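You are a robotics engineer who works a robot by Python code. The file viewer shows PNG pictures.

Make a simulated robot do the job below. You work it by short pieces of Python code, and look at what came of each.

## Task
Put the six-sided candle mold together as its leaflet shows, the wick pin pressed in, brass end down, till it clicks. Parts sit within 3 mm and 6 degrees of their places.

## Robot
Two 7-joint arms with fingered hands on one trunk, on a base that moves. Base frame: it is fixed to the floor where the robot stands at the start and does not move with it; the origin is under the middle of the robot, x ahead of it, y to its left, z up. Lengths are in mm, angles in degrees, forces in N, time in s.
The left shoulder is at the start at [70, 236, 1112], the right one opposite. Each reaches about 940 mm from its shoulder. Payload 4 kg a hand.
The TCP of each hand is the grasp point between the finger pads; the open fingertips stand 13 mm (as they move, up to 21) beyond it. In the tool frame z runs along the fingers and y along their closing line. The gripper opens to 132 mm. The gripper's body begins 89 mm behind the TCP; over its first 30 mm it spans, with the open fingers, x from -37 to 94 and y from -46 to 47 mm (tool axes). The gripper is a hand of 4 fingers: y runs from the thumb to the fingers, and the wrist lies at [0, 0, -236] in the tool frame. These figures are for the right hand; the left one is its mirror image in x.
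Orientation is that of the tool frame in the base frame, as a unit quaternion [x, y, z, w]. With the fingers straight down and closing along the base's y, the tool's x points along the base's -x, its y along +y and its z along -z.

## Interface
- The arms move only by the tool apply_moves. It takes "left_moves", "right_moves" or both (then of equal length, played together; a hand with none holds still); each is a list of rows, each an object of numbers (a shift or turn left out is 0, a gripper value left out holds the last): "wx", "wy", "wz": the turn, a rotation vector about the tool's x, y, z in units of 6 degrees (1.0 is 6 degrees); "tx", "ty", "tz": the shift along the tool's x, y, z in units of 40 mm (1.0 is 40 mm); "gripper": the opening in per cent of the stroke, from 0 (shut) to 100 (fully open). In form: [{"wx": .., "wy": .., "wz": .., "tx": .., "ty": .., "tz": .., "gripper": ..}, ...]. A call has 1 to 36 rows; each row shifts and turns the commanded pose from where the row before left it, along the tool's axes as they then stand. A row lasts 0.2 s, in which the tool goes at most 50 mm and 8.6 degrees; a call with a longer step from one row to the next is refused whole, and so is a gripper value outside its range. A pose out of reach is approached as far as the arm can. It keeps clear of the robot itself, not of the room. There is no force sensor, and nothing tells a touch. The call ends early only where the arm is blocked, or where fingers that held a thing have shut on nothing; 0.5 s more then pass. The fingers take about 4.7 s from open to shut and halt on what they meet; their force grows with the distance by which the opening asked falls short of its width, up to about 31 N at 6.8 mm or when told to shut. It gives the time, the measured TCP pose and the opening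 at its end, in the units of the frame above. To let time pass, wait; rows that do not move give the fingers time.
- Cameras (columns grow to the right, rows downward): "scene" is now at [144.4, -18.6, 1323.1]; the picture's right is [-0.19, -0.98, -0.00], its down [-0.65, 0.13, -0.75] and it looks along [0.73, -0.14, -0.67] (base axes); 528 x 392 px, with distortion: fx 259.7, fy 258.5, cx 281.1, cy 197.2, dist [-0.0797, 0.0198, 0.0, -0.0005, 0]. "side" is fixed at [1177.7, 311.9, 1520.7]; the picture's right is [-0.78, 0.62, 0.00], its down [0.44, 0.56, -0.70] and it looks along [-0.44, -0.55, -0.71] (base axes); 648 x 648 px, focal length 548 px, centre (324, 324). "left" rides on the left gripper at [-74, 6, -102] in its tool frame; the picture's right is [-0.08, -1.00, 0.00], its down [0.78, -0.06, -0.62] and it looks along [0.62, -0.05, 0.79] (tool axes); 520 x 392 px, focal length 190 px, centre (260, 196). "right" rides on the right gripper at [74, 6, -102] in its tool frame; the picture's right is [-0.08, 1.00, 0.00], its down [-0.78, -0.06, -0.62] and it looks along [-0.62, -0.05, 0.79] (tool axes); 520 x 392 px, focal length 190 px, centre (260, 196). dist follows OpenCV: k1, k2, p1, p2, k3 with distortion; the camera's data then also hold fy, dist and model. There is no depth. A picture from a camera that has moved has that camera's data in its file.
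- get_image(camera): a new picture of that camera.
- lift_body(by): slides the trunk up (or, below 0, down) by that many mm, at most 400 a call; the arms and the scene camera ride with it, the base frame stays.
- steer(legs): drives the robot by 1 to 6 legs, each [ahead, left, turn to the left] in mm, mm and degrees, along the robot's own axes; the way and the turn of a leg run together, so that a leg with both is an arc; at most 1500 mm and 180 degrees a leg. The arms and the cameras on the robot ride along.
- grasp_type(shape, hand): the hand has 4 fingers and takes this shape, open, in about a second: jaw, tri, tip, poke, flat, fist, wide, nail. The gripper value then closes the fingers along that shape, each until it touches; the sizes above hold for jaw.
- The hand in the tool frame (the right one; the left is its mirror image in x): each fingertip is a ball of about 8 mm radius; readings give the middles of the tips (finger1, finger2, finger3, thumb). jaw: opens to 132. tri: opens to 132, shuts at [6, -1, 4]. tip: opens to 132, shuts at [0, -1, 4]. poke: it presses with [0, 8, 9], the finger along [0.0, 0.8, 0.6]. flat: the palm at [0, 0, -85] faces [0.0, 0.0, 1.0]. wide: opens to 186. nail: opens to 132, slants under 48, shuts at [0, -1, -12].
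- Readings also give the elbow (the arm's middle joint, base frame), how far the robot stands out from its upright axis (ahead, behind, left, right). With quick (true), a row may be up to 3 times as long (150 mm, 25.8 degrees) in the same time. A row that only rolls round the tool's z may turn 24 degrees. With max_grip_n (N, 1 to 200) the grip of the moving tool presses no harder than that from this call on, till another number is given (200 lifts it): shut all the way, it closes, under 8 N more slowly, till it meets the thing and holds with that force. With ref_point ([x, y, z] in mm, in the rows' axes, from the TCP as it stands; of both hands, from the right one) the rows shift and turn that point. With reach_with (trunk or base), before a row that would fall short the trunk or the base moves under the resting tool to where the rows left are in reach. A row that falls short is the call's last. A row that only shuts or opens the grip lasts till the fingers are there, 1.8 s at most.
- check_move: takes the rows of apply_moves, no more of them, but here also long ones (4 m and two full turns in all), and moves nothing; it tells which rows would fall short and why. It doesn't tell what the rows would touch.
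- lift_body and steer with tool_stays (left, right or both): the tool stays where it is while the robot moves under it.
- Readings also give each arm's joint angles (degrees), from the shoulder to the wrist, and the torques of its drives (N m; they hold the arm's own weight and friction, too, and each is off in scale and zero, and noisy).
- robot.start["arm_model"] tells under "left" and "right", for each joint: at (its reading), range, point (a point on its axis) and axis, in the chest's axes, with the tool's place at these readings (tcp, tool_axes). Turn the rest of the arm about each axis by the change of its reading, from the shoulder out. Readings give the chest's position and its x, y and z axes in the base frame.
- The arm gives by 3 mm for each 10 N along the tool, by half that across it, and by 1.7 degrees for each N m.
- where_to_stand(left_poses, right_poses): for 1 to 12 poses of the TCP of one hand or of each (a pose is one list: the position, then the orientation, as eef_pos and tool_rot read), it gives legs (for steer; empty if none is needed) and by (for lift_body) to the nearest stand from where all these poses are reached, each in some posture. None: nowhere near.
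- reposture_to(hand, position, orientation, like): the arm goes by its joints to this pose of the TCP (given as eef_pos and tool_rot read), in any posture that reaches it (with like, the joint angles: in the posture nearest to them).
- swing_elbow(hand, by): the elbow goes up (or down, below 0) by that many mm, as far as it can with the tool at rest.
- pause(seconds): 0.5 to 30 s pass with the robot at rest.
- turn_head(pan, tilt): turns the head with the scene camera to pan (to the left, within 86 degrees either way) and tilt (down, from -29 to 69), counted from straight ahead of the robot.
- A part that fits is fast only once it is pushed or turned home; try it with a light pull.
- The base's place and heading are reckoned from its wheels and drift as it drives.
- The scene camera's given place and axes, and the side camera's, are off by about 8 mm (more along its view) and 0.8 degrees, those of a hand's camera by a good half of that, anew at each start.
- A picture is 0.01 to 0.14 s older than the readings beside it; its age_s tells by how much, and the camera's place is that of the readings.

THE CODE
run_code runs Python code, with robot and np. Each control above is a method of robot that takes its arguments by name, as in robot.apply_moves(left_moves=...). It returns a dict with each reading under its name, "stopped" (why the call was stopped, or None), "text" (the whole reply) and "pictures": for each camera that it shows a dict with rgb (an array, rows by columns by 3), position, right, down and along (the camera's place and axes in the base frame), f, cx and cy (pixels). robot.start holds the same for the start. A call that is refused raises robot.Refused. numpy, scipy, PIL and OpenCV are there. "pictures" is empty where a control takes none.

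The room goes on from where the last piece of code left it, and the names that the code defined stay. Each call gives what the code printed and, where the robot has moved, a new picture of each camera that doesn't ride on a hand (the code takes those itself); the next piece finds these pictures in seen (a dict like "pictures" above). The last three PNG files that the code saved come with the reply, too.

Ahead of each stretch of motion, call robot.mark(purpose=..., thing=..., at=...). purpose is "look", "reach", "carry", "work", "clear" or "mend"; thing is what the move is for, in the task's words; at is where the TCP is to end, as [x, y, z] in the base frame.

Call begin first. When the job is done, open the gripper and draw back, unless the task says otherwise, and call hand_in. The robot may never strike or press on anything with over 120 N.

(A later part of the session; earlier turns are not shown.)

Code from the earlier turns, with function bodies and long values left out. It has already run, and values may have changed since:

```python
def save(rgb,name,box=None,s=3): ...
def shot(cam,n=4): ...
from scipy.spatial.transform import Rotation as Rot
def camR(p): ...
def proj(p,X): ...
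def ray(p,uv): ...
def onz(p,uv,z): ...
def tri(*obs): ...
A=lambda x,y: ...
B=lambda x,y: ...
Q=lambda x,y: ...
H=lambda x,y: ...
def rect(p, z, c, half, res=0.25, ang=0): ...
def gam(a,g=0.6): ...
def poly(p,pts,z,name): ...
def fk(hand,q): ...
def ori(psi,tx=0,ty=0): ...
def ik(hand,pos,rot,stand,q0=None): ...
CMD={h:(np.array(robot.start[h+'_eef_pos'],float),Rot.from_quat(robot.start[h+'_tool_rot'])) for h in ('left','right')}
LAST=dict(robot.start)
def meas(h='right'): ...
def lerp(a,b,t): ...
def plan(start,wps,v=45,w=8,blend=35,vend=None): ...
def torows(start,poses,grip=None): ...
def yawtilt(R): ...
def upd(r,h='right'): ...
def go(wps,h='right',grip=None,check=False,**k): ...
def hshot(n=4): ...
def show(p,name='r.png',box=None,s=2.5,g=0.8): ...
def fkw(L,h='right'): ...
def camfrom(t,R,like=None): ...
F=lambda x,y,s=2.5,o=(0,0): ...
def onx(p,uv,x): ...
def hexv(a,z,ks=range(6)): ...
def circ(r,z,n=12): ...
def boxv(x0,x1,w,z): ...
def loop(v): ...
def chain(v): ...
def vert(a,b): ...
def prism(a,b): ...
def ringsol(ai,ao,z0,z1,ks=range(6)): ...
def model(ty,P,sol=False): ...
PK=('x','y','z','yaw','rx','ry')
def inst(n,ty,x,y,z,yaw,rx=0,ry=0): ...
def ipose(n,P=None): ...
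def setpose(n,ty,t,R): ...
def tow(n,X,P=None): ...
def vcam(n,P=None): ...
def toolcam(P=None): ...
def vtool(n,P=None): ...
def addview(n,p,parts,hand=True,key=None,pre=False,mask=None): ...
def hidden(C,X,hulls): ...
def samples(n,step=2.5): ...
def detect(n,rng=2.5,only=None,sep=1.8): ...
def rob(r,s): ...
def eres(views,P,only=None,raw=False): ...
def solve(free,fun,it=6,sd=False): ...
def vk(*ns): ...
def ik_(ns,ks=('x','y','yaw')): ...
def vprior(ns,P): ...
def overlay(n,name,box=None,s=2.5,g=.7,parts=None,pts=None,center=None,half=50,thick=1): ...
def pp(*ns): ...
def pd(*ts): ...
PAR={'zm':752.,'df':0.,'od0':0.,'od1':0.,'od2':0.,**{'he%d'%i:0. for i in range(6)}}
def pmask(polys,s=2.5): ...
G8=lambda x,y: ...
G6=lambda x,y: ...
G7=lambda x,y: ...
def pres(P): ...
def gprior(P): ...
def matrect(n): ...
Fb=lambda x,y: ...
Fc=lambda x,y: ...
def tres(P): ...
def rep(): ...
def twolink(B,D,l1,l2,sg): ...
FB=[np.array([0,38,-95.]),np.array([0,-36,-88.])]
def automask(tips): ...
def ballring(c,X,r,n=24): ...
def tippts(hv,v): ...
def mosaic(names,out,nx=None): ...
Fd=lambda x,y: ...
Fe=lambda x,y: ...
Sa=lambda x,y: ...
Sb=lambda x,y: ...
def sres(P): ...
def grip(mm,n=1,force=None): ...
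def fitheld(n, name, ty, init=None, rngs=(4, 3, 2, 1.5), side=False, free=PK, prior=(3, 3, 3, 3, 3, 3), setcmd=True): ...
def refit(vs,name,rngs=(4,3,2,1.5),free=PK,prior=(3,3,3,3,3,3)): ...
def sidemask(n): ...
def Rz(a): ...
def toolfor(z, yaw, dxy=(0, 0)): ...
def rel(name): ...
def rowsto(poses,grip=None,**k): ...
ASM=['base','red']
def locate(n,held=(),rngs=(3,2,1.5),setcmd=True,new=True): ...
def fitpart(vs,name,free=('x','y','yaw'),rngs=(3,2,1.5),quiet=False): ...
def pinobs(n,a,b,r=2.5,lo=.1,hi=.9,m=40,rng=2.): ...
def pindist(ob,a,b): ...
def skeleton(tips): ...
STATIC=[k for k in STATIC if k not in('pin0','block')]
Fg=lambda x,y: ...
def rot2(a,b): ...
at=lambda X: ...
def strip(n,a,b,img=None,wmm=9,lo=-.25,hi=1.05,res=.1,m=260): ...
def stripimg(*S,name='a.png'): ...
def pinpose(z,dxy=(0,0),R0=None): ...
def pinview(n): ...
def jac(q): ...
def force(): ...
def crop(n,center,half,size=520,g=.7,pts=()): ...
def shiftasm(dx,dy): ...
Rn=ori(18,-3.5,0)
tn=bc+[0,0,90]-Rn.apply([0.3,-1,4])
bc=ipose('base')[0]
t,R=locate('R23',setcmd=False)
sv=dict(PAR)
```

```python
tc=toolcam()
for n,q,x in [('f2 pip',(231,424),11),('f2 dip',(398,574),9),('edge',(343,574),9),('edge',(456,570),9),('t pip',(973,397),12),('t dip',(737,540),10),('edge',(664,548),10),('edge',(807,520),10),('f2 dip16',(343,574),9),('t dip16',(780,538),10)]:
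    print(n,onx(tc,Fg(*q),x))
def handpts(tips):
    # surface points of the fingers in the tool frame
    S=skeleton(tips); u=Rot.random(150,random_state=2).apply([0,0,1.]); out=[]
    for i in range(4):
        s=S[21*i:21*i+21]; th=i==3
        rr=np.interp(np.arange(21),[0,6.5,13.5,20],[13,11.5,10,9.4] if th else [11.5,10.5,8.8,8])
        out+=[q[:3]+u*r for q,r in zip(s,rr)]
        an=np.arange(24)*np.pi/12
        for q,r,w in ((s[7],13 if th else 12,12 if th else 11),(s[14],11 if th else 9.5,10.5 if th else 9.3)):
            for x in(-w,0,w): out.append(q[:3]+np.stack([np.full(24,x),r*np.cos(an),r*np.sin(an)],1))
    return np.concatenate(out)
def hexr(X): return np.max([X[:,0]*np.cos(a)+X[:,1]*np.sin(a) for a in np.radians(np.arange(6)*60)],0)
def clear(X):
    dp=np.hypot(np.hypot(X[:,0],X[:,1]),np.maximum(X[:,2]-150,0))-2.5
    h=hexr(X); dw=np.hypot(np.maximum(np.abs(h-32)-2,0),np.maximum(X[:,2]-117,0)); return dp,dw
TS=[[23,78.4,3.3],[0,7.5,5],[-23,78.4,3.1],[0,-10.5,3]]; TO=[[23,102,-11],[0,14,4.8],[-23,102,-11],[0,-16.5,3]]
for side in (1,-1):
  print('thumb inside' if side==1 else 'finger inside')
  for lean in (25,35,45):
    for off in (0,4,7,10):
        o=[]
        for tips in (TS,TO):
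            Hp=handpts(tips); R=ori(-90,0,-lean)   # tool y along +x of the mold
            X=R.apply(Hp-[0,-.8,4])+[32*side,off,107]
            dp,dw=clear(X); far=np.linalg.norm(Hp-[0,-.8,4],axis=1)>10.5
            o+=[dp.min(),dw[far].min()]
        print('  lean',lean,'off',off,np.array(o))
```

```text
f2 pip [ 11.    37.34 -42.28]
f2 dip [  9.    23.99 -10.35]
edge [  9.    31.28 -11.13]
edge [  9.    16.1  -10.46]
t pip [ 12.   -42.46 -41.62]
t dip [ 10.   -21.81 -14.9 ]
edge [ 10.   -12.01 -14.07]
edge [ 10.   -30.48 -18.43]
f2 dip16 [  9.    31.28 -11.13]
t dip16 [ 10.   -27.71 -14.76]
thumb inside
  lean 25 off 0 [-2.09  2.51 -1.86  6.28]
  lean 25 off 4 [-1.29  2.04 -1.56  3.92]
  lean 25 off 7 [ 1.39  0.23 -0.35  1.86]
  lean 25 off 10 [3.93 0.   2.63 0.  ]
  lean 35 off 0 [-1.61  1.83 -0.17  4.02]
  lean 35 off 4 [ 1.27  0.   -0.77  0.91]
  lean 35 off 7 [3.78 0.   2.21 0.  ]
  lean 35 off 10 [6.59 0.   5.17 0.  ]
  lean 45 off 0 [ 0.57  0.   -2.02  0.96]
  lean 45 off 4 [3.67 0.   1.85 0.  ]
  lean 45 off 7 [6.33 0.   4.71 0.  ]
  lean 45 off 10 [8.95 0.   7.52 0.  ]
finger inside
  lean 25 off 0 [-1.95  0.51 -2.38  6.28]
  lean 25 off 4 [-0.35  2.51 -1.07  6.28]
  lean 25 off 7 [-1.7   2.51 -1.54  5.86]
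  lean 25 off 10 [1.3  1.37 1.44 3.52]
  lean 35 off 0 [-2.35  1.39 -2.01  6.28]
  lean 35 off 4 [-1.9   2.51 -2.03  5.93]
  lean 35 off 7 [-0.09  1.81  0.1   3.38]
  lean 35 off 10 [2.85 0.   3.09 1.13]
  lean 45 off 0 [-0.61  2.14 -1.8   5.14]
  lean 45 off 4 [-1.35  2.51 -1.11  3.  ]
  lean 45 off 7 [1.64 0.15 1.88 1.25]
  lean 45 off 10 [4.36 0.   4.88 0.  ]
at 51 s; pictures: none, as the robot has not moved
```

```python
def joints(t,th):
    y=abs(t[1]); Bq=FB[th]+[t[0],0,0]
    if th:
        Y=[10.5,17.5,23.5,45.1,53.6,75.6]
        Dq=[0,np.interp(y,Y,[-21.8,-27.7,-32.3,-47.7,-54.8,-70.3]),-15.2]; Pq=[0,np.interp(y,Y,[-42.5,-47,-49.7,-57,-58.5,-55.6]),np.interp(y,Y,[-41.6,-43.5,-45.2,-49.6,-50.4,-47.4])]
    else:
        Y=[7.5,15,21,43.5,52,74,103]
        Dq=[t[0],np.interp(y,Y,[24,31.3,36.6,51.8,57.2,66.8,87.3]),np.interp(y,Y,[-10.4,-11.1,-11.7,-16,-17.3,-18.9,-31.2])]; Pq=[t[0],np.interp(y,Y,[37.3,43,45.8,53.6,56,55,64]),np.interp(y,Y,[-42.3,-43.7,-44.6,-49.7,-50.7,-51,-57.5])]
    return [Bq,np.array(Pq),np.array(Dq),t]
def skeleton(tips):
    S=[]
    for i,t in enumerate(np.array(tips,float)):
        pts=joints(t,i==3); rs=[16,14,11,9.4] if i==3 else [14,12.5,9.5,8]
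        for j in range(3):
            for a in np.linspace(0,1,7): S.append(np.r_[pts[j]*(1-a)+pts[j+1]*a,rs[j]*(1-a)+rs[j+1]*a])
    return np.array(S)
def handpts(tips):
    u=Rot.random(200,random_state=2).apply([0,0,1.]); out=[]; an=np.arange(24)*np.pi/12
    for i,t in enumerate(np.array(tips,float)):
        th=i==3; pts=joints(t,th); rs=[12,10.6,9.4] if th else [10,9,8]
        for j in range(3):
            for a in np.linspace(0,1,10): out.append(pts[j]*(1-a)+pts[j+1]*a+u*rs[j])
        for q,r,w in ((pts[1],11.5 if th else 10,12 if th else 10.5),(pts[2],9.5 if th else 7.6,10.6 if th else 9)):
            for x in(-w,0,w): out.append(q+np.stack([np.full(24,x),r*np.cos(an),r*np.sin(an)],1))
    return np.concatenate(out)
def leanori(psi,lean,tx=-5): return ori(psi,0,-lean)*Rot.from_euler('x',tx,degrees=True)
PIN=np.array([0,-.8,4.1])
for side in (1,-1):
  print('thumb inside' if side==1 else 'finger inside'); res=[]
  for lean in (25,30,35,40,45,50):
    best=[]
    for off in np.arange(3,12,.5):
        o=[]
        for tips in (TS,TO):
            Hp=handpts(tips); R=leanori(-90,lean)
            X=R.apply(Hp-PIN)+[32*side,off,110]
            dp,dw=clear(X); far=np.linalg.norm(Hp-PIN,axis=1)>9
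            X2=X[far]; X2=X2[(X2[:,0]*side<26)]
            o+=[dp.min(),clear(X2)[1].min()]
        best.append((min(o),off,np.array(o)))
    print('  lean',lean,max(best,key=lambda b:b[0])[1:])
ST=(248,38,0.1,1199.5)
for nm,p,psi in [('A',(839,-220,850),39.6),('B',(724,-71,850),-10.3),('base',(783,-483,865),18),('basehi',(783,-483,1000),18)]:
    q,e,el=ik('right',p,leanori(psi,38),ST,LAST['right_joint angles']); print(nm,q.round(0),round(e,1),el.round(0))
```

```text
thumb inside
  lean 25 (np.float64(9.5), array([2.7 , 0.65, 0.94, 2.25]))
  lean 30 (np.float64(8.0), array([2.56, 0.32, 0.51, 1.89]))
  lean 35 (np.float64(6.5), array([2.39, 0.  , 0.13, 1.85]))
  lean 40 (np.float64(5.5), array([2.59, 0.06, 0.27, 1.39]))
  lean 45 (np.float64(4.5), array([2.8 , 0.  , 0.43, 0.6 ]))
  lean 50 (np.float64(3.0), array([2.63, 0.  , 0.1 , 0.5 ]))
finger inside
  lean 25 (np.float64(9.0), array([3.91, 2.67, 2.84, 5.46]))
  lean 30 (np.float64(7.5), array([3.7 , 2.91, 2.52, 5.51]))
  lean 35 (np.float64(6.0), array([3.51, 2.6 , 2.23, 5.32]))
  lean 40 (np.float64(5.0), array([3.77, 1.95, 2.44, 4.56]))
  lean 45 (np.float64(3.5), array([3.58, 1.73, 2.14, 4.28]))
  lean 50 (np.float64(3.0), array([4.16, 0.94, 2.78, 3.37]))
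A [  97.   65. -119.  105.  -30.    4.   -3.] 0.0 [ 486. -500. 1206.]
B [  97.   19. -118.  131.  -83.  -46.  124.] 0.0 [ 651. -285. 1230.]
base [ 110.   92. -126.   96.  -39.   12.  -13.] 0.0 [ 334. -544. 1188.]
basehi [ 122.   93. -112.   98.  -65.   13.  -11.] 0.0 [ 329. -545. 1195.]
at 51 s; pictures: none, as the robot has not moved
```

```python
def shellgrasp(name,thumb_inside,off,dz=0,lean=25):
    n=PAR[name+':yaw']; psi=n-90 if thumb_inside else n+90; R=leanori(psi,lean)
    X=tow(name,[32.05,0,98+dz])+ori(psi).apply([off,0,0]); return X-R.apply(PIN),R
t,R=CMD['right']
robot.mark(purpose="clear",thing="wick pin",at=[float(x) for x in t+[0,0,85]])
r=rowsto([(t+[0,0,-1.5],R),(t+[0,0,-1.5],R)],grip={0:16,1:16})
gA=shellgrasp('shA0',True,9.3)
robot.mark(purpose="reach",thing="first shell half of the candle mold",at=[float(x) for x in gA[0]])
wp=[(t+[0,0,95],R),shellgrasp('shA0',True,9.3,75),shellgrasp('shA0',True,9.3,24)]
go(wp,check=True,blend=25)
print(LAST['right_finger_gap'])
if LAST['right_finger_gap']>12:
    r=go(wp,v=35,blend=25)
    t,R=locate('R24',setcmd=False); overlay('R24','a.png')
```

```text
t 52.2 stopped None right pos [ 782.7 -481.4  845.2] yaw/tilt [17.97 -3.9  -0.27] err [-0.81  1.69  0.85] [ 0.47 -0.13 -0.05] gap 8.4
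  q [107.5, 59.5, -127.9, 72.6, -70.6, 18.9, -5.1] tq [19.64, -4.14, 7.47, -2.74, -0.09, 0.02, 0.0] elbow [508.5, -485.3, 1242.1] chest [248.2, 38.3, 1199.6]
  tips [[22.3, 81.5, 2.4], [0.5, 11.0, 5.3], [-23.0, 82.0, 1.8], [-0.6, -14.3, 3.6]]
11 every row is in reach
right fingertips at the last pose, as now bent (base frame): [[756.0, -176.0, 873.0], [821.0, -213.0, 873.0], [788.0, -149.0, 893.0], [840.0, -236.0, 872.0]]
8.4
at 52 s; pictures: scene, side
```

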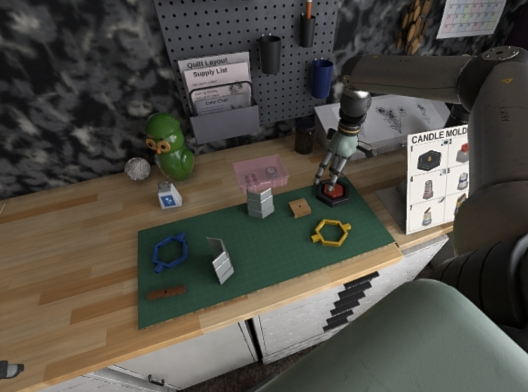

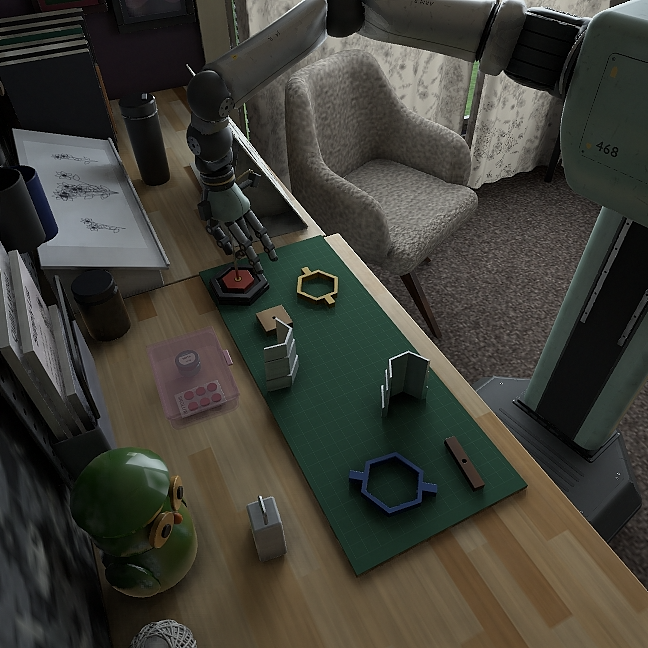

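```python
r=go(wp,v=35,blend=25,grip=16)
t,R=locate('R24',setcmd=False); overlay('R24','a.png')
```

```text
t 55.3 stopped None right pos [ 828.5 -224.8  876. ] yaw/tilt [ 41.85  -4.53 -25.35] err [-1.43  1.96  1.41] [ 0.24 -0.16  0.1 ] gap 18.5
  q [104.1, 59.8, -116.7, 103.7, -48.6, 6.7, 4.4] tq [18.89, -1.45, 9.31, -1.01, 0.97, -0.02, 0.0] elbow [512.4, -480.7, 1236.4] chest [248.1, 38.7, 1200.1]
  tips [[22.7, 101.9, -12.2], [0.3, 16.6, 5.2], [-22.6, 99.8, -9.8], [0.4, -18.1, 3.2]]
R24 true [ 828.61 -225.72  875.42] [ 41.85  -4.51 -25.37] true-cmd [-1.32  1.04  0.83] [ 0.24 -0.19  0.1 ] corr [-0.21 -1.47 -0.43  0.08 -0.04  0.11] 1553 0.16
at 55 s; pictures: scene, side, a.png
```

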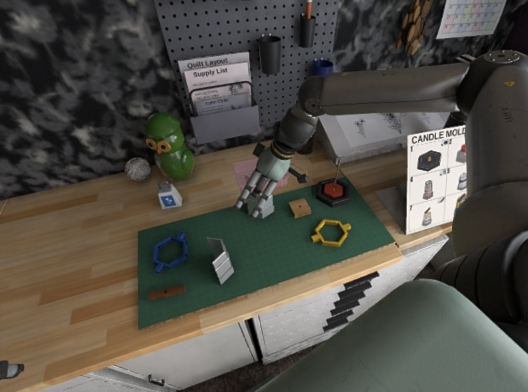

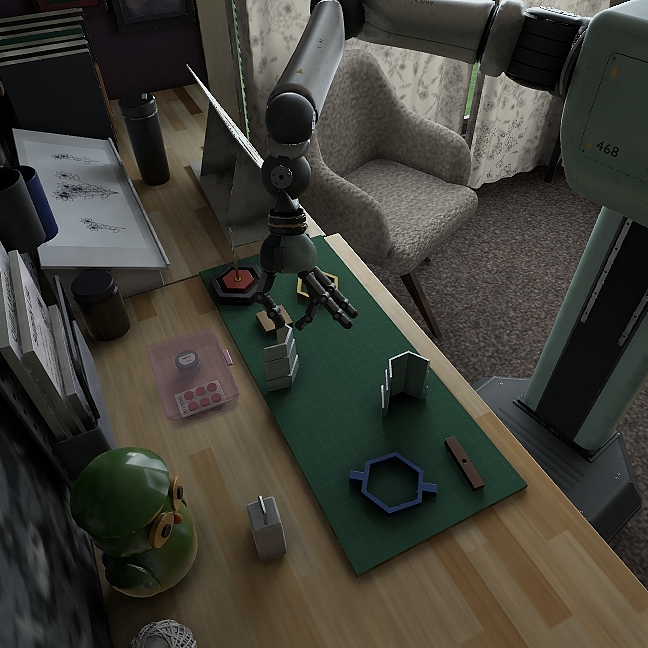

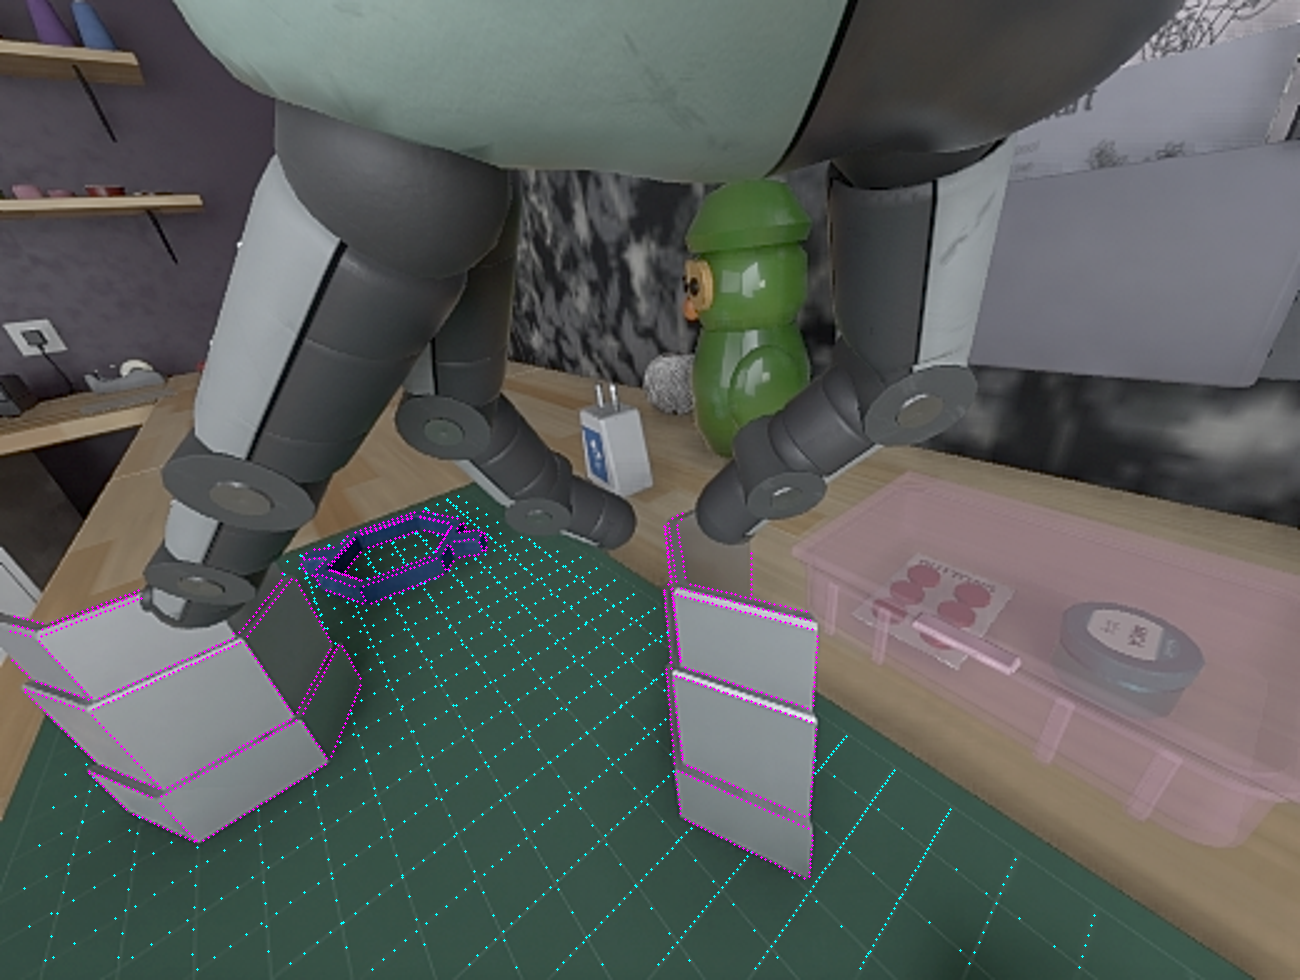

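```python
PIN=np.array([0,-1.2,4.1])
CMD['right']=vtool('R24')
r=go([shellgrasp('shA0',True,9.0,14),shellgrasp('shA0',True,9.0,0)],v=12,blend=5)
t,R=locate('R25',setcmd=False); overlay('R25','a.png',(140,130,400,370),4.5)
def inpart(name,X): t,R=ipose(name); return R.inv().apply(X-t)
print('pinch in shell',inpart('shA0',t+R.apply(PIN)))
```

```text
t 56.6 stopped None right pos [ 830.3 -225.5  852. ] yaw/tilt [ 41.75  -4.39 -24.79] err [0.4  0.77 1.38] [-0.24  0.16  0.05] gap 18.5
  q [101.2, 58.7, -117.1, 102.0, -46.5, 5.5, 3.2] tq [18.55, -1.06, 9.07, -1.02, 0.97, 0.12, -0.01] elbow [518.4, -477.9, 1224.5] chest [247.0, 38.7, 1199.4]
  tips [[22.7, 101.9, -12.2], [0.3, 16.6, 5.2], [-22.6, 99.8, -9.8], [0.4, -18.1, 3.2]]
R25 true [ 830.53 -226.23  851.2 ] [ 41.81  -4.38 -24.9 ] true-cmd [0.64 0.04 0.58] [-0.18  0.08  0.1 ] corr [ 0.4   0.49 -1.02  0.03 -0.02 -0.09] 1464 0.17
pinch in shell [31.67  8.49 98.58]
at 57 s; pictures: scene, side, a.png
```

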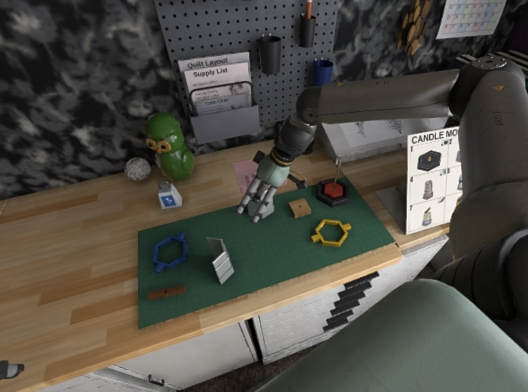

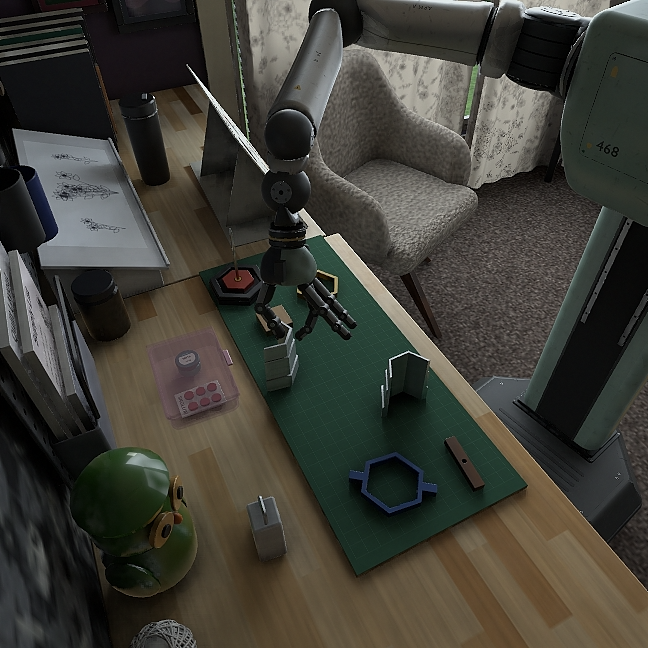

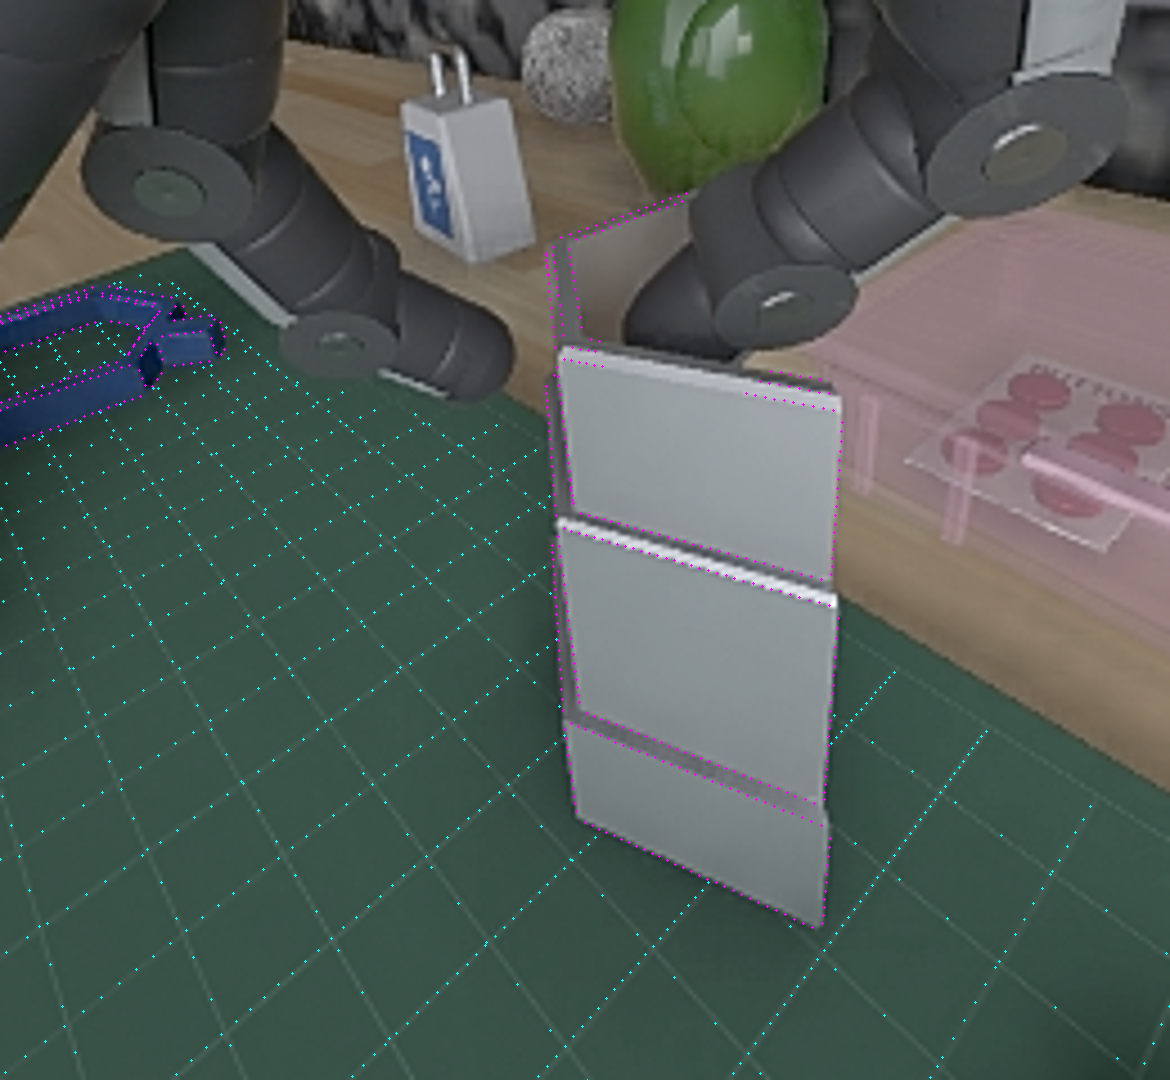

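```python
CMD['right']=vtool('R25'); g=shellgrasp('shA0',True,9.1,-.2)
r=rowsto([g,g],grip={1:0},max_grip_n=20)
STATIC.remove('shA0')
fitheld('R26','shA','sh',ipose('shA0'),side=True,setcmd=False)
print('pinch in shell',inpart('shA',vtool('R26')[0]+vtool('R26')[1].apply(PIN)))
overlay('R26','a.png',(140,130,400,370),4.5)
```

```text
t 58.4 stopped None right pos [ 829.1 -224.2  850.1] yaw/tilt [ 41.89  -4.52 -25.38] err [-0.72  2.14 -0.32] [ 0.26 -0.18  0.14] gap 2.6
  q [100.9, 59.1, -117.1, 102.3, -45.9, 5.4, 3.1] tq [19.66, -0.96, 10.05, -0.73, 1.13, 0.06, 0.03] elbow [514.0, -477.5, 1224.6] chest [247.2, 38.4, 1199.3]
  tips [[22.9, 93.3, -5.0], [0.3, 6.8, 3.5], [-23.3, 94.2, -4.9], [0.1, -8.8, 2.1]]
R26 true [ 829.36 -225.4   849.81] [ 41.78  -4.47 -25.28] true-cmd [-0.46  0.93 -0.62] [ 0.15 -0.14  0.04] corr [ 0.41  1.44 -0.37 -0.01 -0.18  0.03] 1199 0.17
shA [ 858.63 -244.59    0.44  129.17    0.07   -0.26]
  sd [0.09 0.14 0.14 0.13 0.09 0.08] 386 0.12 in tool [ 33.5  -41.68  92.05] axis [-24.18   4.64 -51.74]
pinch in shell [32.35  8.36 96.85]
at 58 s; pictures: scene, side, a.png
```

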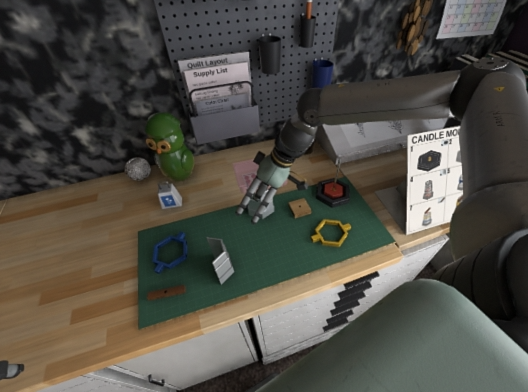

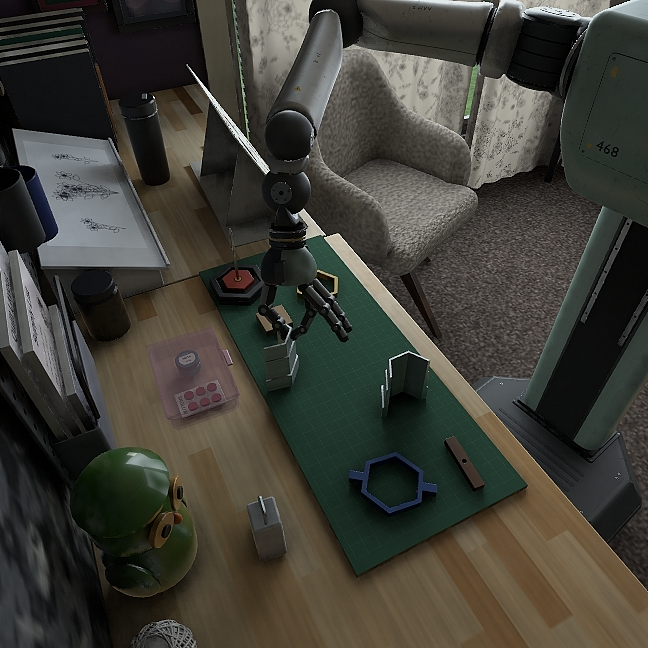

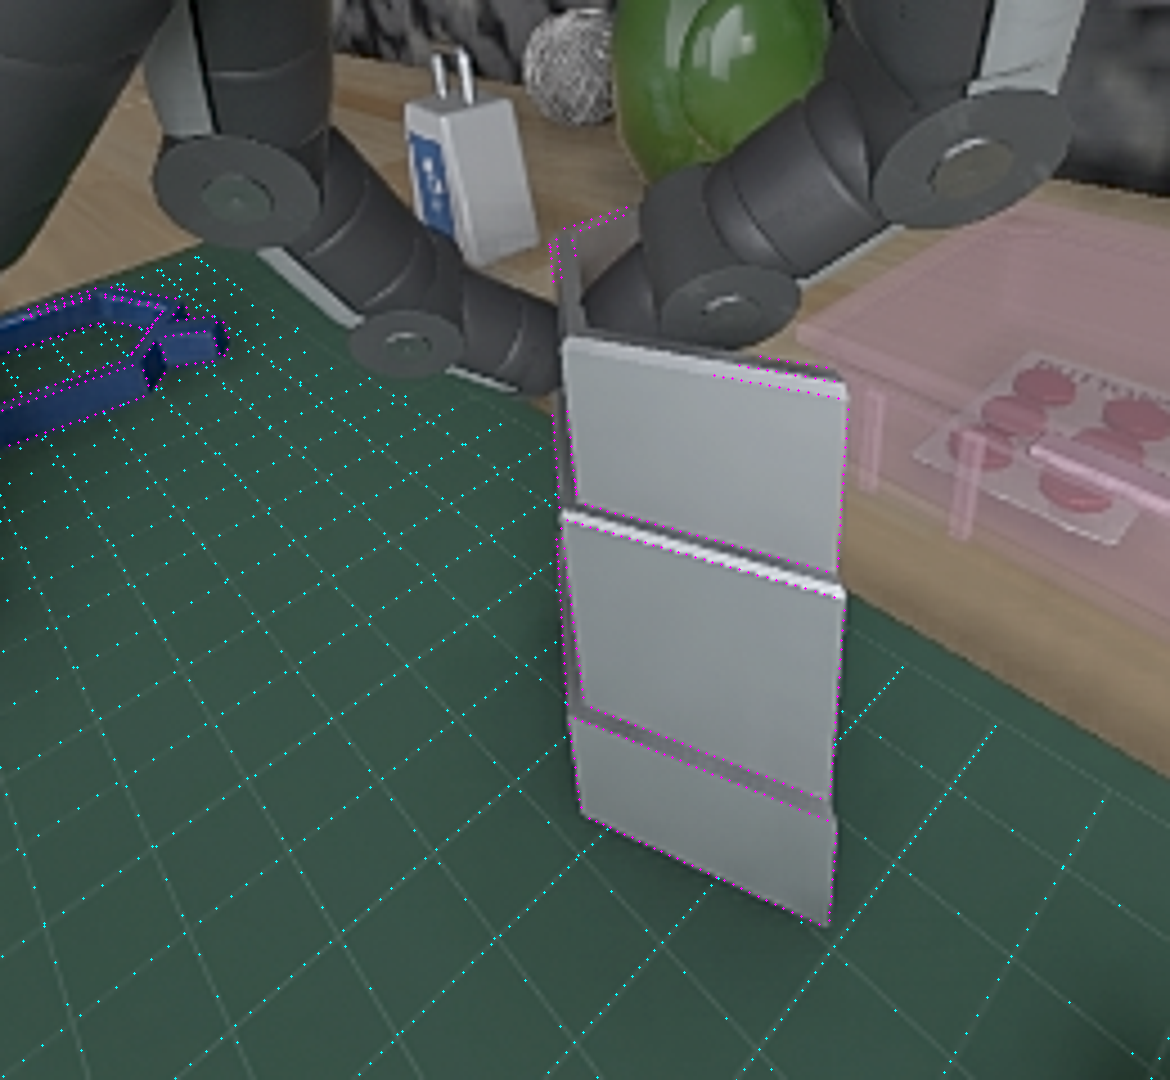

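```python
BY=PAR['base:yaw']; NA=BY+120
robot.mark(purpose="carry",thing="first shell half of the candle mold",at=[float(x) for x in toolfor(12,NA)[0]])
t,R=CMD['right']
wp=[(t+[0,0,45],R),toolfor(40,NA,Rz(NA).apply([38,4,0]))]
r=go(wp,v=25,w=4,blend=25)
fitheld('R27','shA','sh',side=True,setcmd=False,rngs=(6,4,3,2,1.5)); rel('shA')
print('pinch in shell',inpart('shA',vtool('R27')[0]+vtool('R27')[1].apply(PIN)))
overlay('R27','a.png',(110,130,400,392),4);overlay('DR27','b.png',center=tow('shA',[0,0,40]),half=50)
```

```text
t 61.2 stopped None right pos [ 746.5 -421.2  890.3] yaw/tilt [ 20.83  -4.9  -25.1 ] err [-1.53 -1.16  0.83] [0.31 0.05 0.28] gap 2.6
  q [112.5, 89.0, -117.2, 107.4, -60.3, 4.6, -0.5] tq [12.47, -5.86, 10.43, -0.07, 1.12, 0.04, 0.07] elbow [351.1, -544.3, 1196.2] chest [246.9, 37.4, 1199.4]
  tips [[23.1, 77.8, 4.5], [0.3, 6.8, 3.5], [-23.0, 79.0, 3.1], [0.1, -8.8, 2.1]]
R27 true [ 747.46 -421.    889.23] [ 20.8   -4.84 -25.08] true-cmd [-0.57 -0.96 -0.24] [0.25 0.04 0.25] corr [ 0.52  0.25  1.16 -0.05  0.09  0.01] 1310 0.18
shA [ 764.24 -448.91   38.77  108.33    0.24    2.06]
  sd [0.12 0.15 0.16 0.14 0.09 0.09] 365 0.16 in tool [ 36.54 -40.65  91.66] axis [-25.9    3.95 -50.94]
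  rel to base [-19.17  34.48  38.77   0.38   0.24   2.06]
pinch in shell [32.46  8.57 97.12]
at 61 s; pictures: scene, side, a.png, b.png
```

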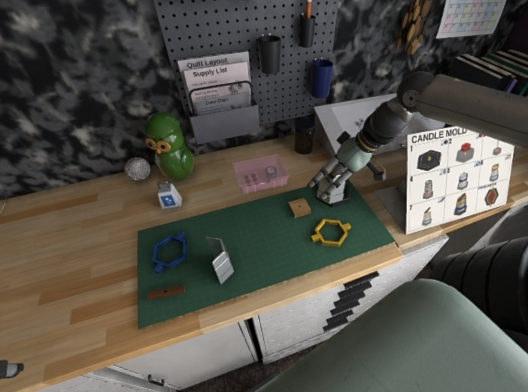

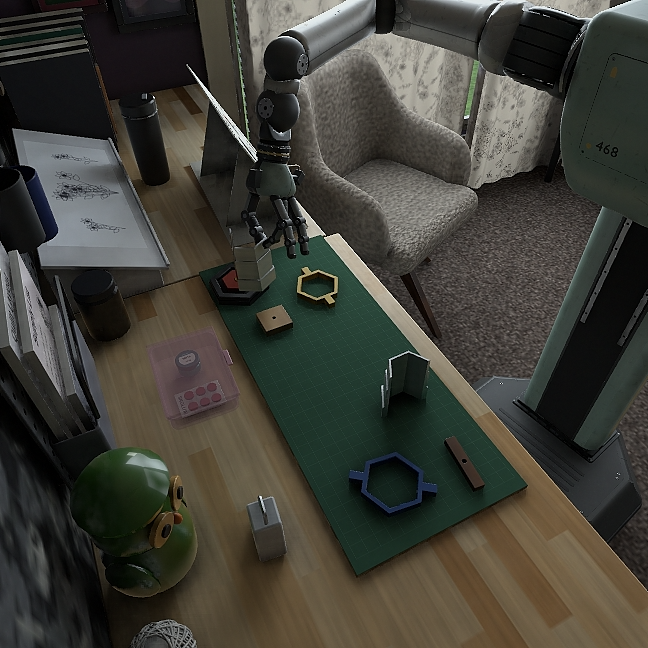

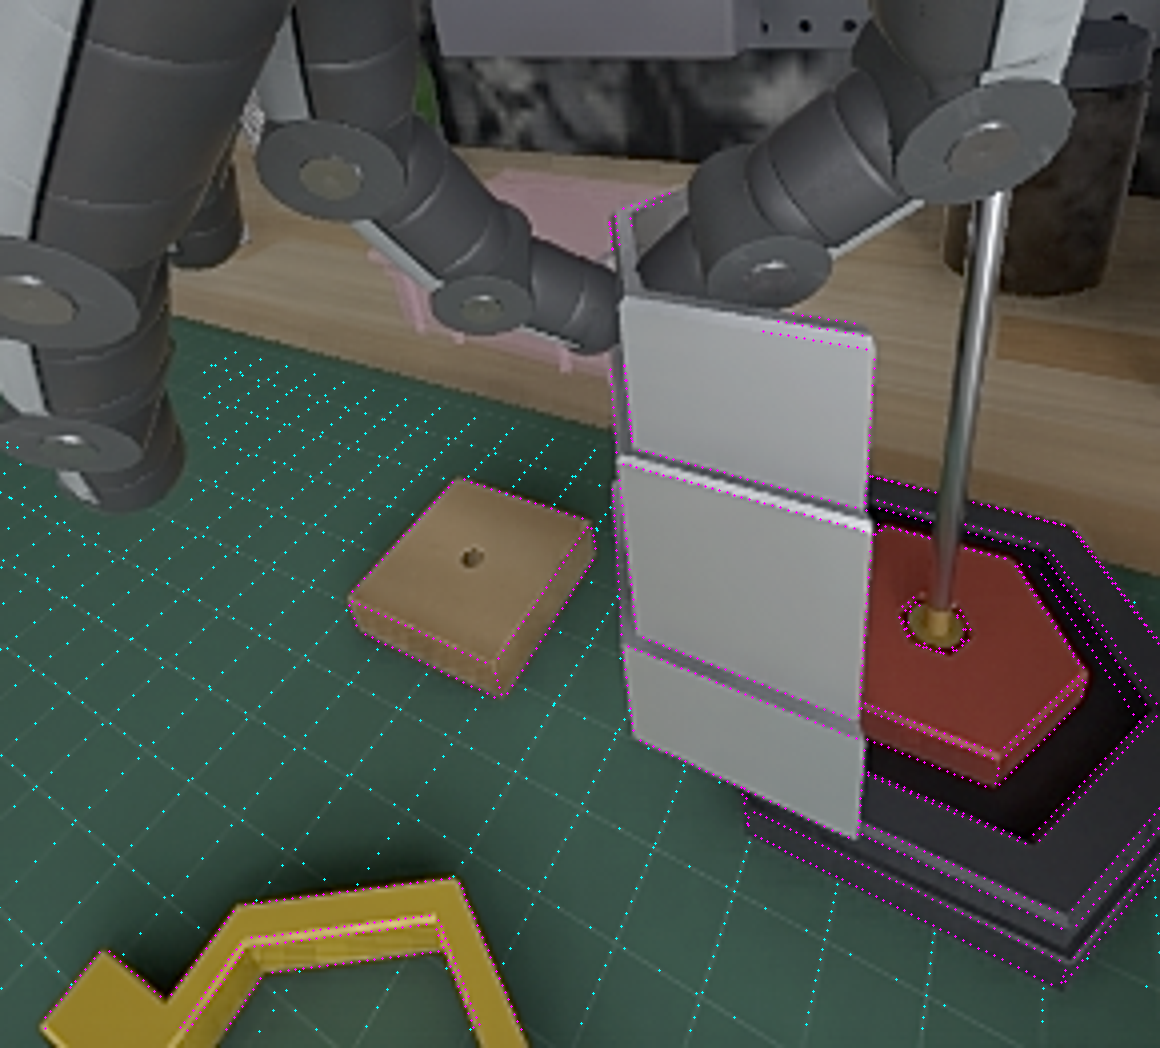

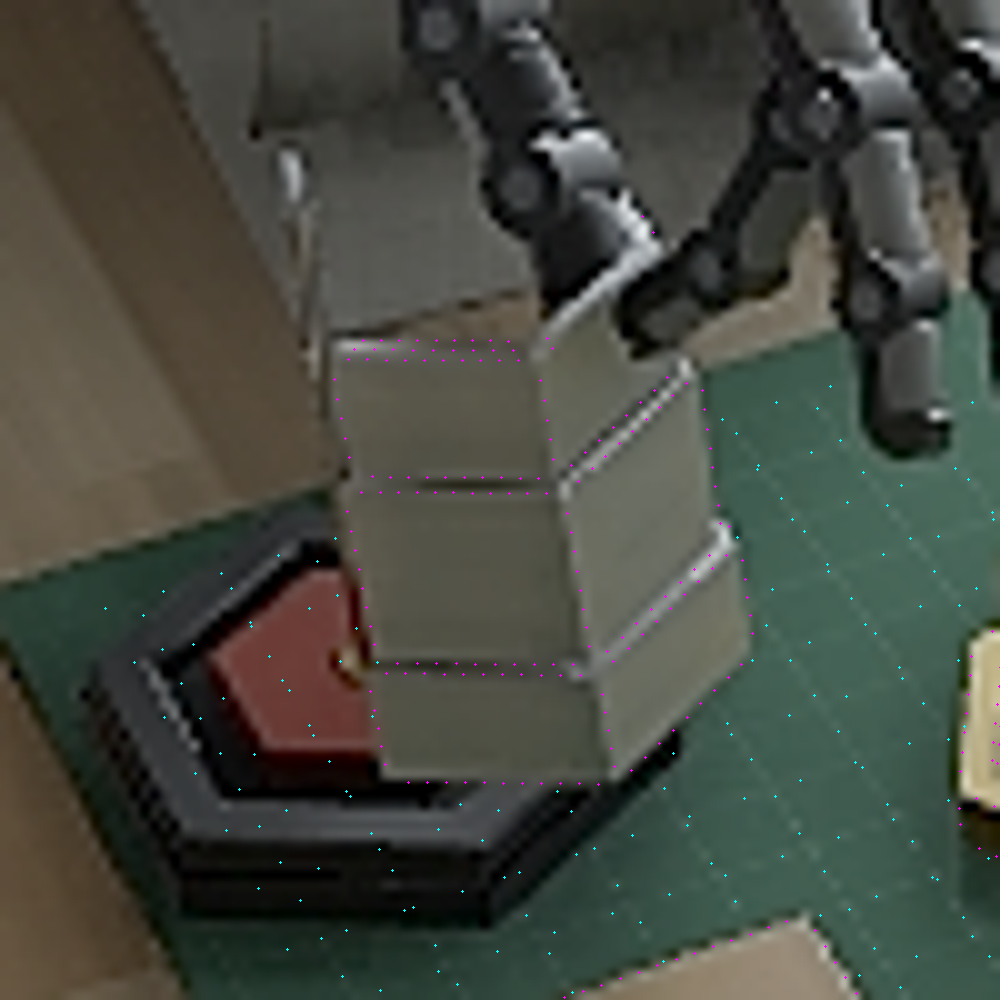

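```python
fitpart(['R27','R22','R21'],'base');fitpart(['R27','R22','R21'],'red');rel('red')
def syncpin(): PAR['pin:x'],PAR['pin:y']=PAR['base:x'],PAR['base:y']
syncpin(); BY=PAR['base:yaw']; NA=BY+120+.15
def pinclear(pose,tips=None):
    X=pose[1].apply(handpts(LAST['right_fingertips'] if tips is None else tips))+pose[0]-ipose('base')[0]; return clear(X)[0].min().round(1)
CMD['right']=vtool('R27')
wp=[toolfor(36,NA,Rz(NA).apply([6,3,0])),toolfor(27,NA,(.15,.15))]
print([pinclear(p) for p in plan(CMD['right'],wp,v=12,w=2,blend=8)],pinclear(toolfor(12,NA)),pinclear(toolfor(12,NA),TO))
r=go(wp,v=12,w=2,blend=8)
fitheld('R28','shA','sh',side=True,setcmd=False); rel('shA')
overlay('R28','a.png',(110,130,400,392),4)
```

```text
base [ 783.55 -483.4     0.    -12.07    0.      0.  ]
  sd [0.03 0.04 0.08] 1092 0.24 inl 636
red [ 784.08 -483.15   11.94  -11.41    0.02    0.19]
  sd [0.04 0.06 0.22] 361 0.13 inl 293
  rel to base [ 0.53  0.25 11.94  0.66  0.02  0.19]
[np.float64(26.3), np.float64(22.3), np.float64(14.7), np.float64(7.8), np.float64(4.2), np.float64(2.5)] 2.6 0.5
t 62.9 stopped None right pos [ 764.4 -454.5  875.9] yaw/tilt [ 20.57  -3.75 -26.66] err [ 1.    0.33 -0.77] [-0.23  0.2  -0.11] gap 2.6
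  q [109.9, 88.4, -117.7, 101.1, -56.0, 5.9, -5.8] tq [12.28, -5.64, 10.48, -0.05, 1.36, 0.04, 0.03] elbow [354.9, -541.0, 1197.2] chest [247.0, 37.4, 1199.4]
  tips [[23.1, 77.8, 4.5], [0.3, 6.8, 3.5], [-23.0, 79.0, 3.1], [0.1, -8.8, 2.1]]
R28 true [ 763.78 -454.48  876.15] [ 20.47  -3.62 -26.7 ] true-cmd [ 0.38  0.35 -0.52] [-0.34  0.12 -0.21] corr [ 0.23  0.59  1.02 -0.03 -0.02  0.04] 1276 0.19
shA [ 783.56 -483.77   26.78  107.89   -0.45    0.15]
  sd [0.12 0.15 0.16 0.14 0.09 0.09] 355 0.15 in tool [ 36.7  -40.75  91.39] axis [-25.96   4.07 -50.94]
  rel to base [ 0.01 -0.37 26.78 -0.05 -0.45  0.15]
at 63 s; pictures: scene, side, a.png
```

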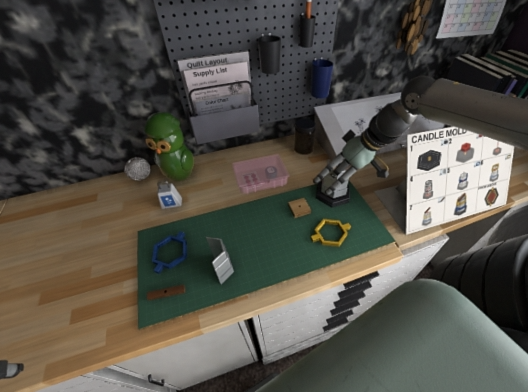

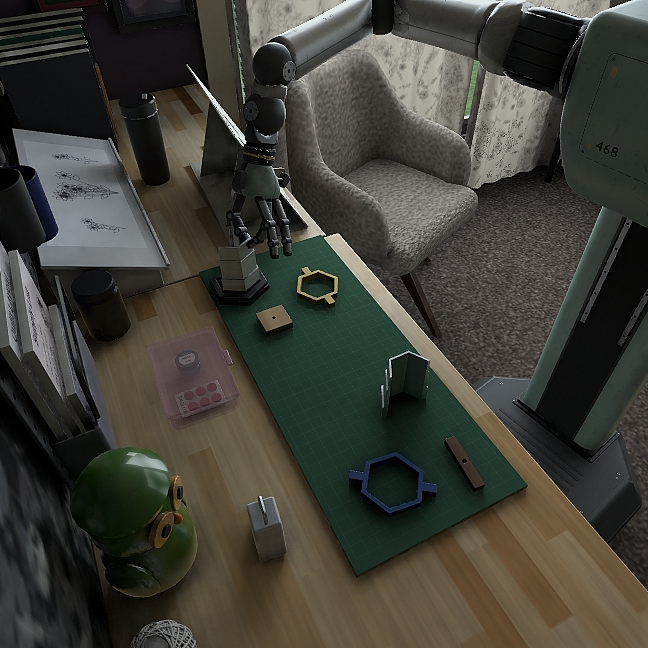

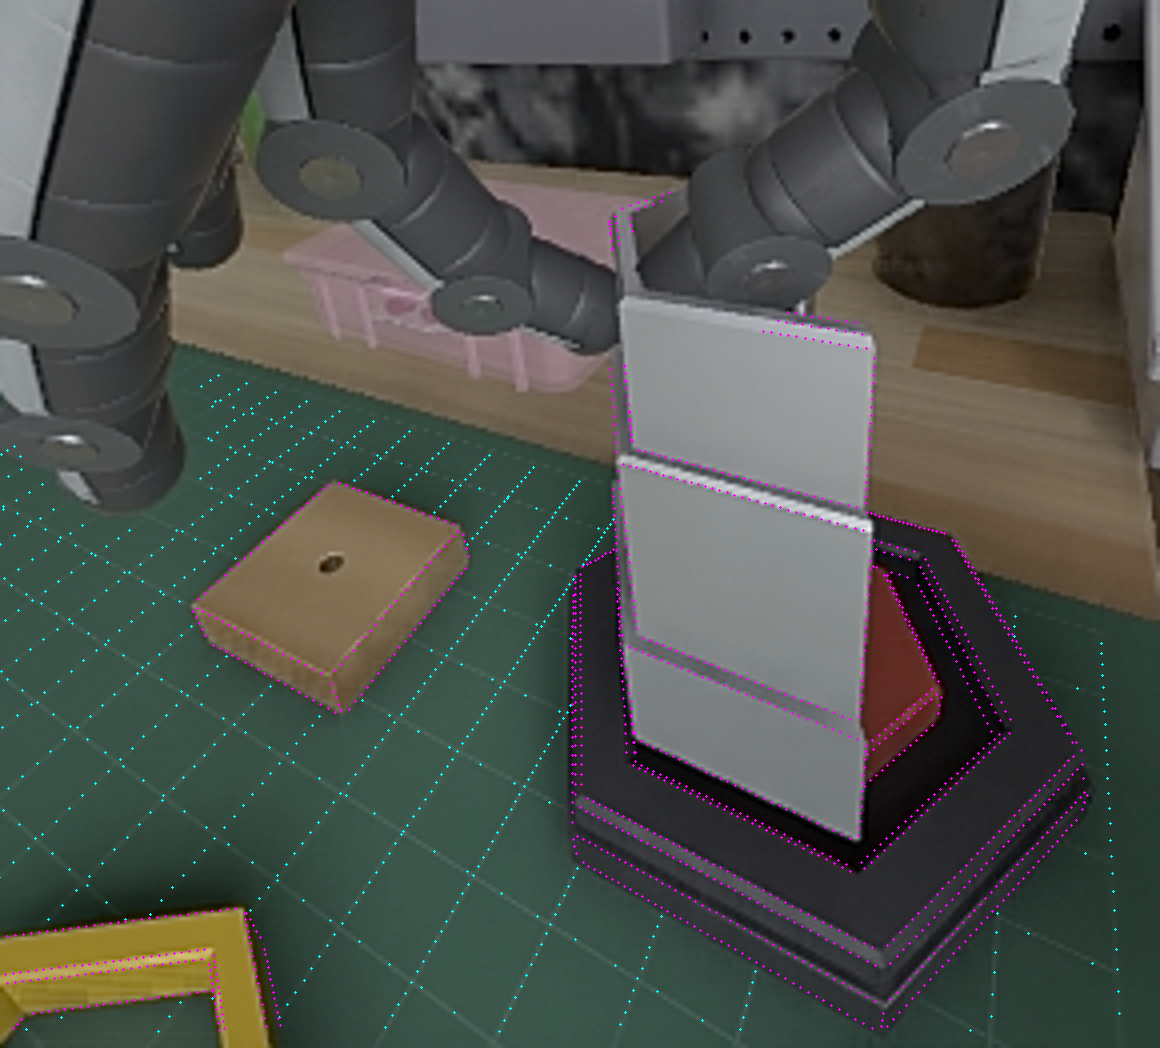

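```python
CMD['right']=vtool('R28')
r=go([toolfor(25,NA,(.2,.15)),toolfor(16,NA,(.2,.15))],v=4,w=2,blend=1)
fitheld('R29','shA','sh',side=True,setcmd=False); rel('shA')
```

```text
t 64.0 stopped None right pos [ 763.7 -454.3  867.2] yaw/tilt [ 20.53  -4.05 -26.94] err [0.08 0.52 1.65] [ 0.05  0.07 -0.14] gap 2.6
  q [108.6, 88.3, -118.3, 100.6, -53.9, 6.3, -6.2] tq [12.32, -5.1, 10.6, -0.4, 1.31, 0.03, 0.03] elbow [355.8, -543.5, 1197.9] chest [247.0, 37.4, 1199.4]
  tips [[23.1, 77.8, 4.5], [0.3, 6.8, 3.5], [-23.0, 79.0, 3.1], [0.1, -8.8, 2.1]]
R29 true [ 763.23 -455.05  866.28] [ 20.49  -4.04 -26.95] true-cmd [-0.39 -0.24  0.73] [ 0.04  0.06 -0.19] corr [-0.5  -0.28  0.98  0.09 -0.01 -0.1 ] 1322 0.19
shA [ 783.24 -483.21   16.85  107.81    0.23   -0.13]
  sd [0.16 0.16 0.18 0.16 0.1  0.12] 326 0.16 in tool [ 36.48 -40.52  91.34] axis [-25.73   3.95 -51.05]
  rel to base [-0.3   0.19 16.85 -0.12  0.23 -0.13]
at 64 s; pictures: scene, side
```

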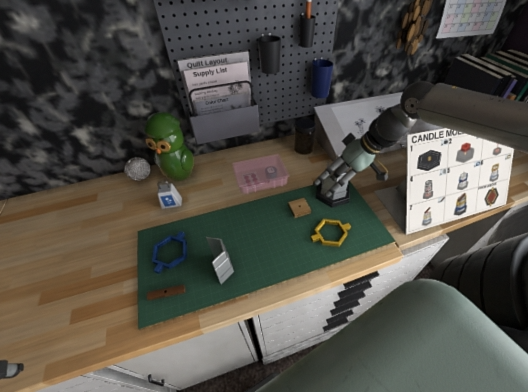

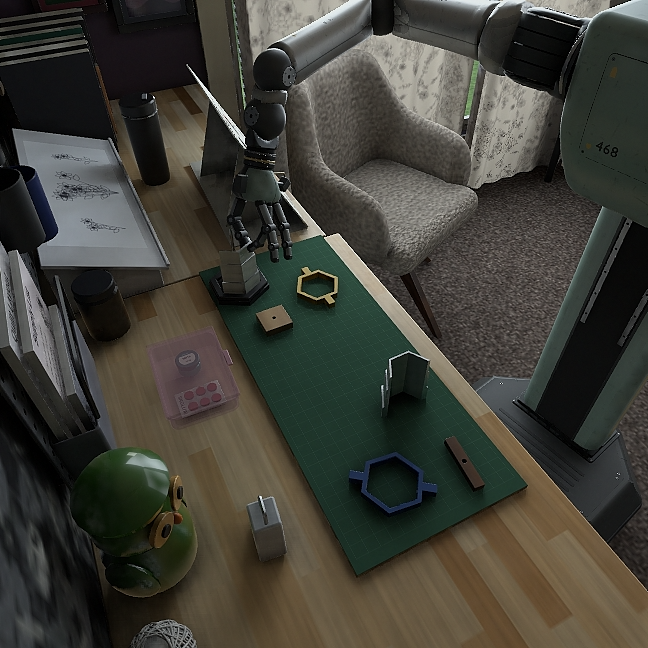

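```python
t,R=CMD['right']
r=rowsto([(t+[0.1*k,0,-z],R) for k,z in ((1,1.8),(2,3.5),(3,4.6),(3,5))])
fitheld('R30','shA','sh',side=True,setcmd=False); rel('shA'); print(pinclear(vtool('R30')),pinclear(vtool('R30'),TO))
```

```text
t 65.2 stopped None right pos [ 764.  -454.7  862.5] yaw/tilt [ 20.42  -4.06 -27.05] err [0.08 0.12 1.95] [ 0.1  -0.03 -0.26] gap 2.6
  q [107.9, 88.1, -118.6, 100.5, -52.9, 6.2, -6.2] tq [11.25, -4.99, 9.69, -0.28, 1.09, 0.2, 0.02] elbow [355.8, -541.6, 1197.4] chest [246.8, 37.6, 1199.4]
  tips [[23.1, 77.8, 4.5], [0.3, 6.8, 3.5], [-23.0, 79.0, 3.1], [0.1, -8.8, 2.1]]
R30 true [ 763.92 -454.52  861.73] [ 20.47  -4.   -27.01] true-cmd [-0.    0.3   1.18] [ 0.03 -0.01 -0.21] corr [-1.1   0.11  1.09 -0.   -0.05 -0.09] 1349 0.19
shA [ 784.32 -483.38   12.57  107.84   -0.21   -0.29]
  sd [0.16 0.18 0.18 0.16 0.1  0.11] 320 0.15 in tool [ 36.32 -41.23  91.08] axis [-25.79   4.35 -51.  ]
  rel to base [ 0.77  0.02 12.57 -0.1  -0.21 -0.29]
2.2 0.1
at 65 s; pictures: scene, side
```

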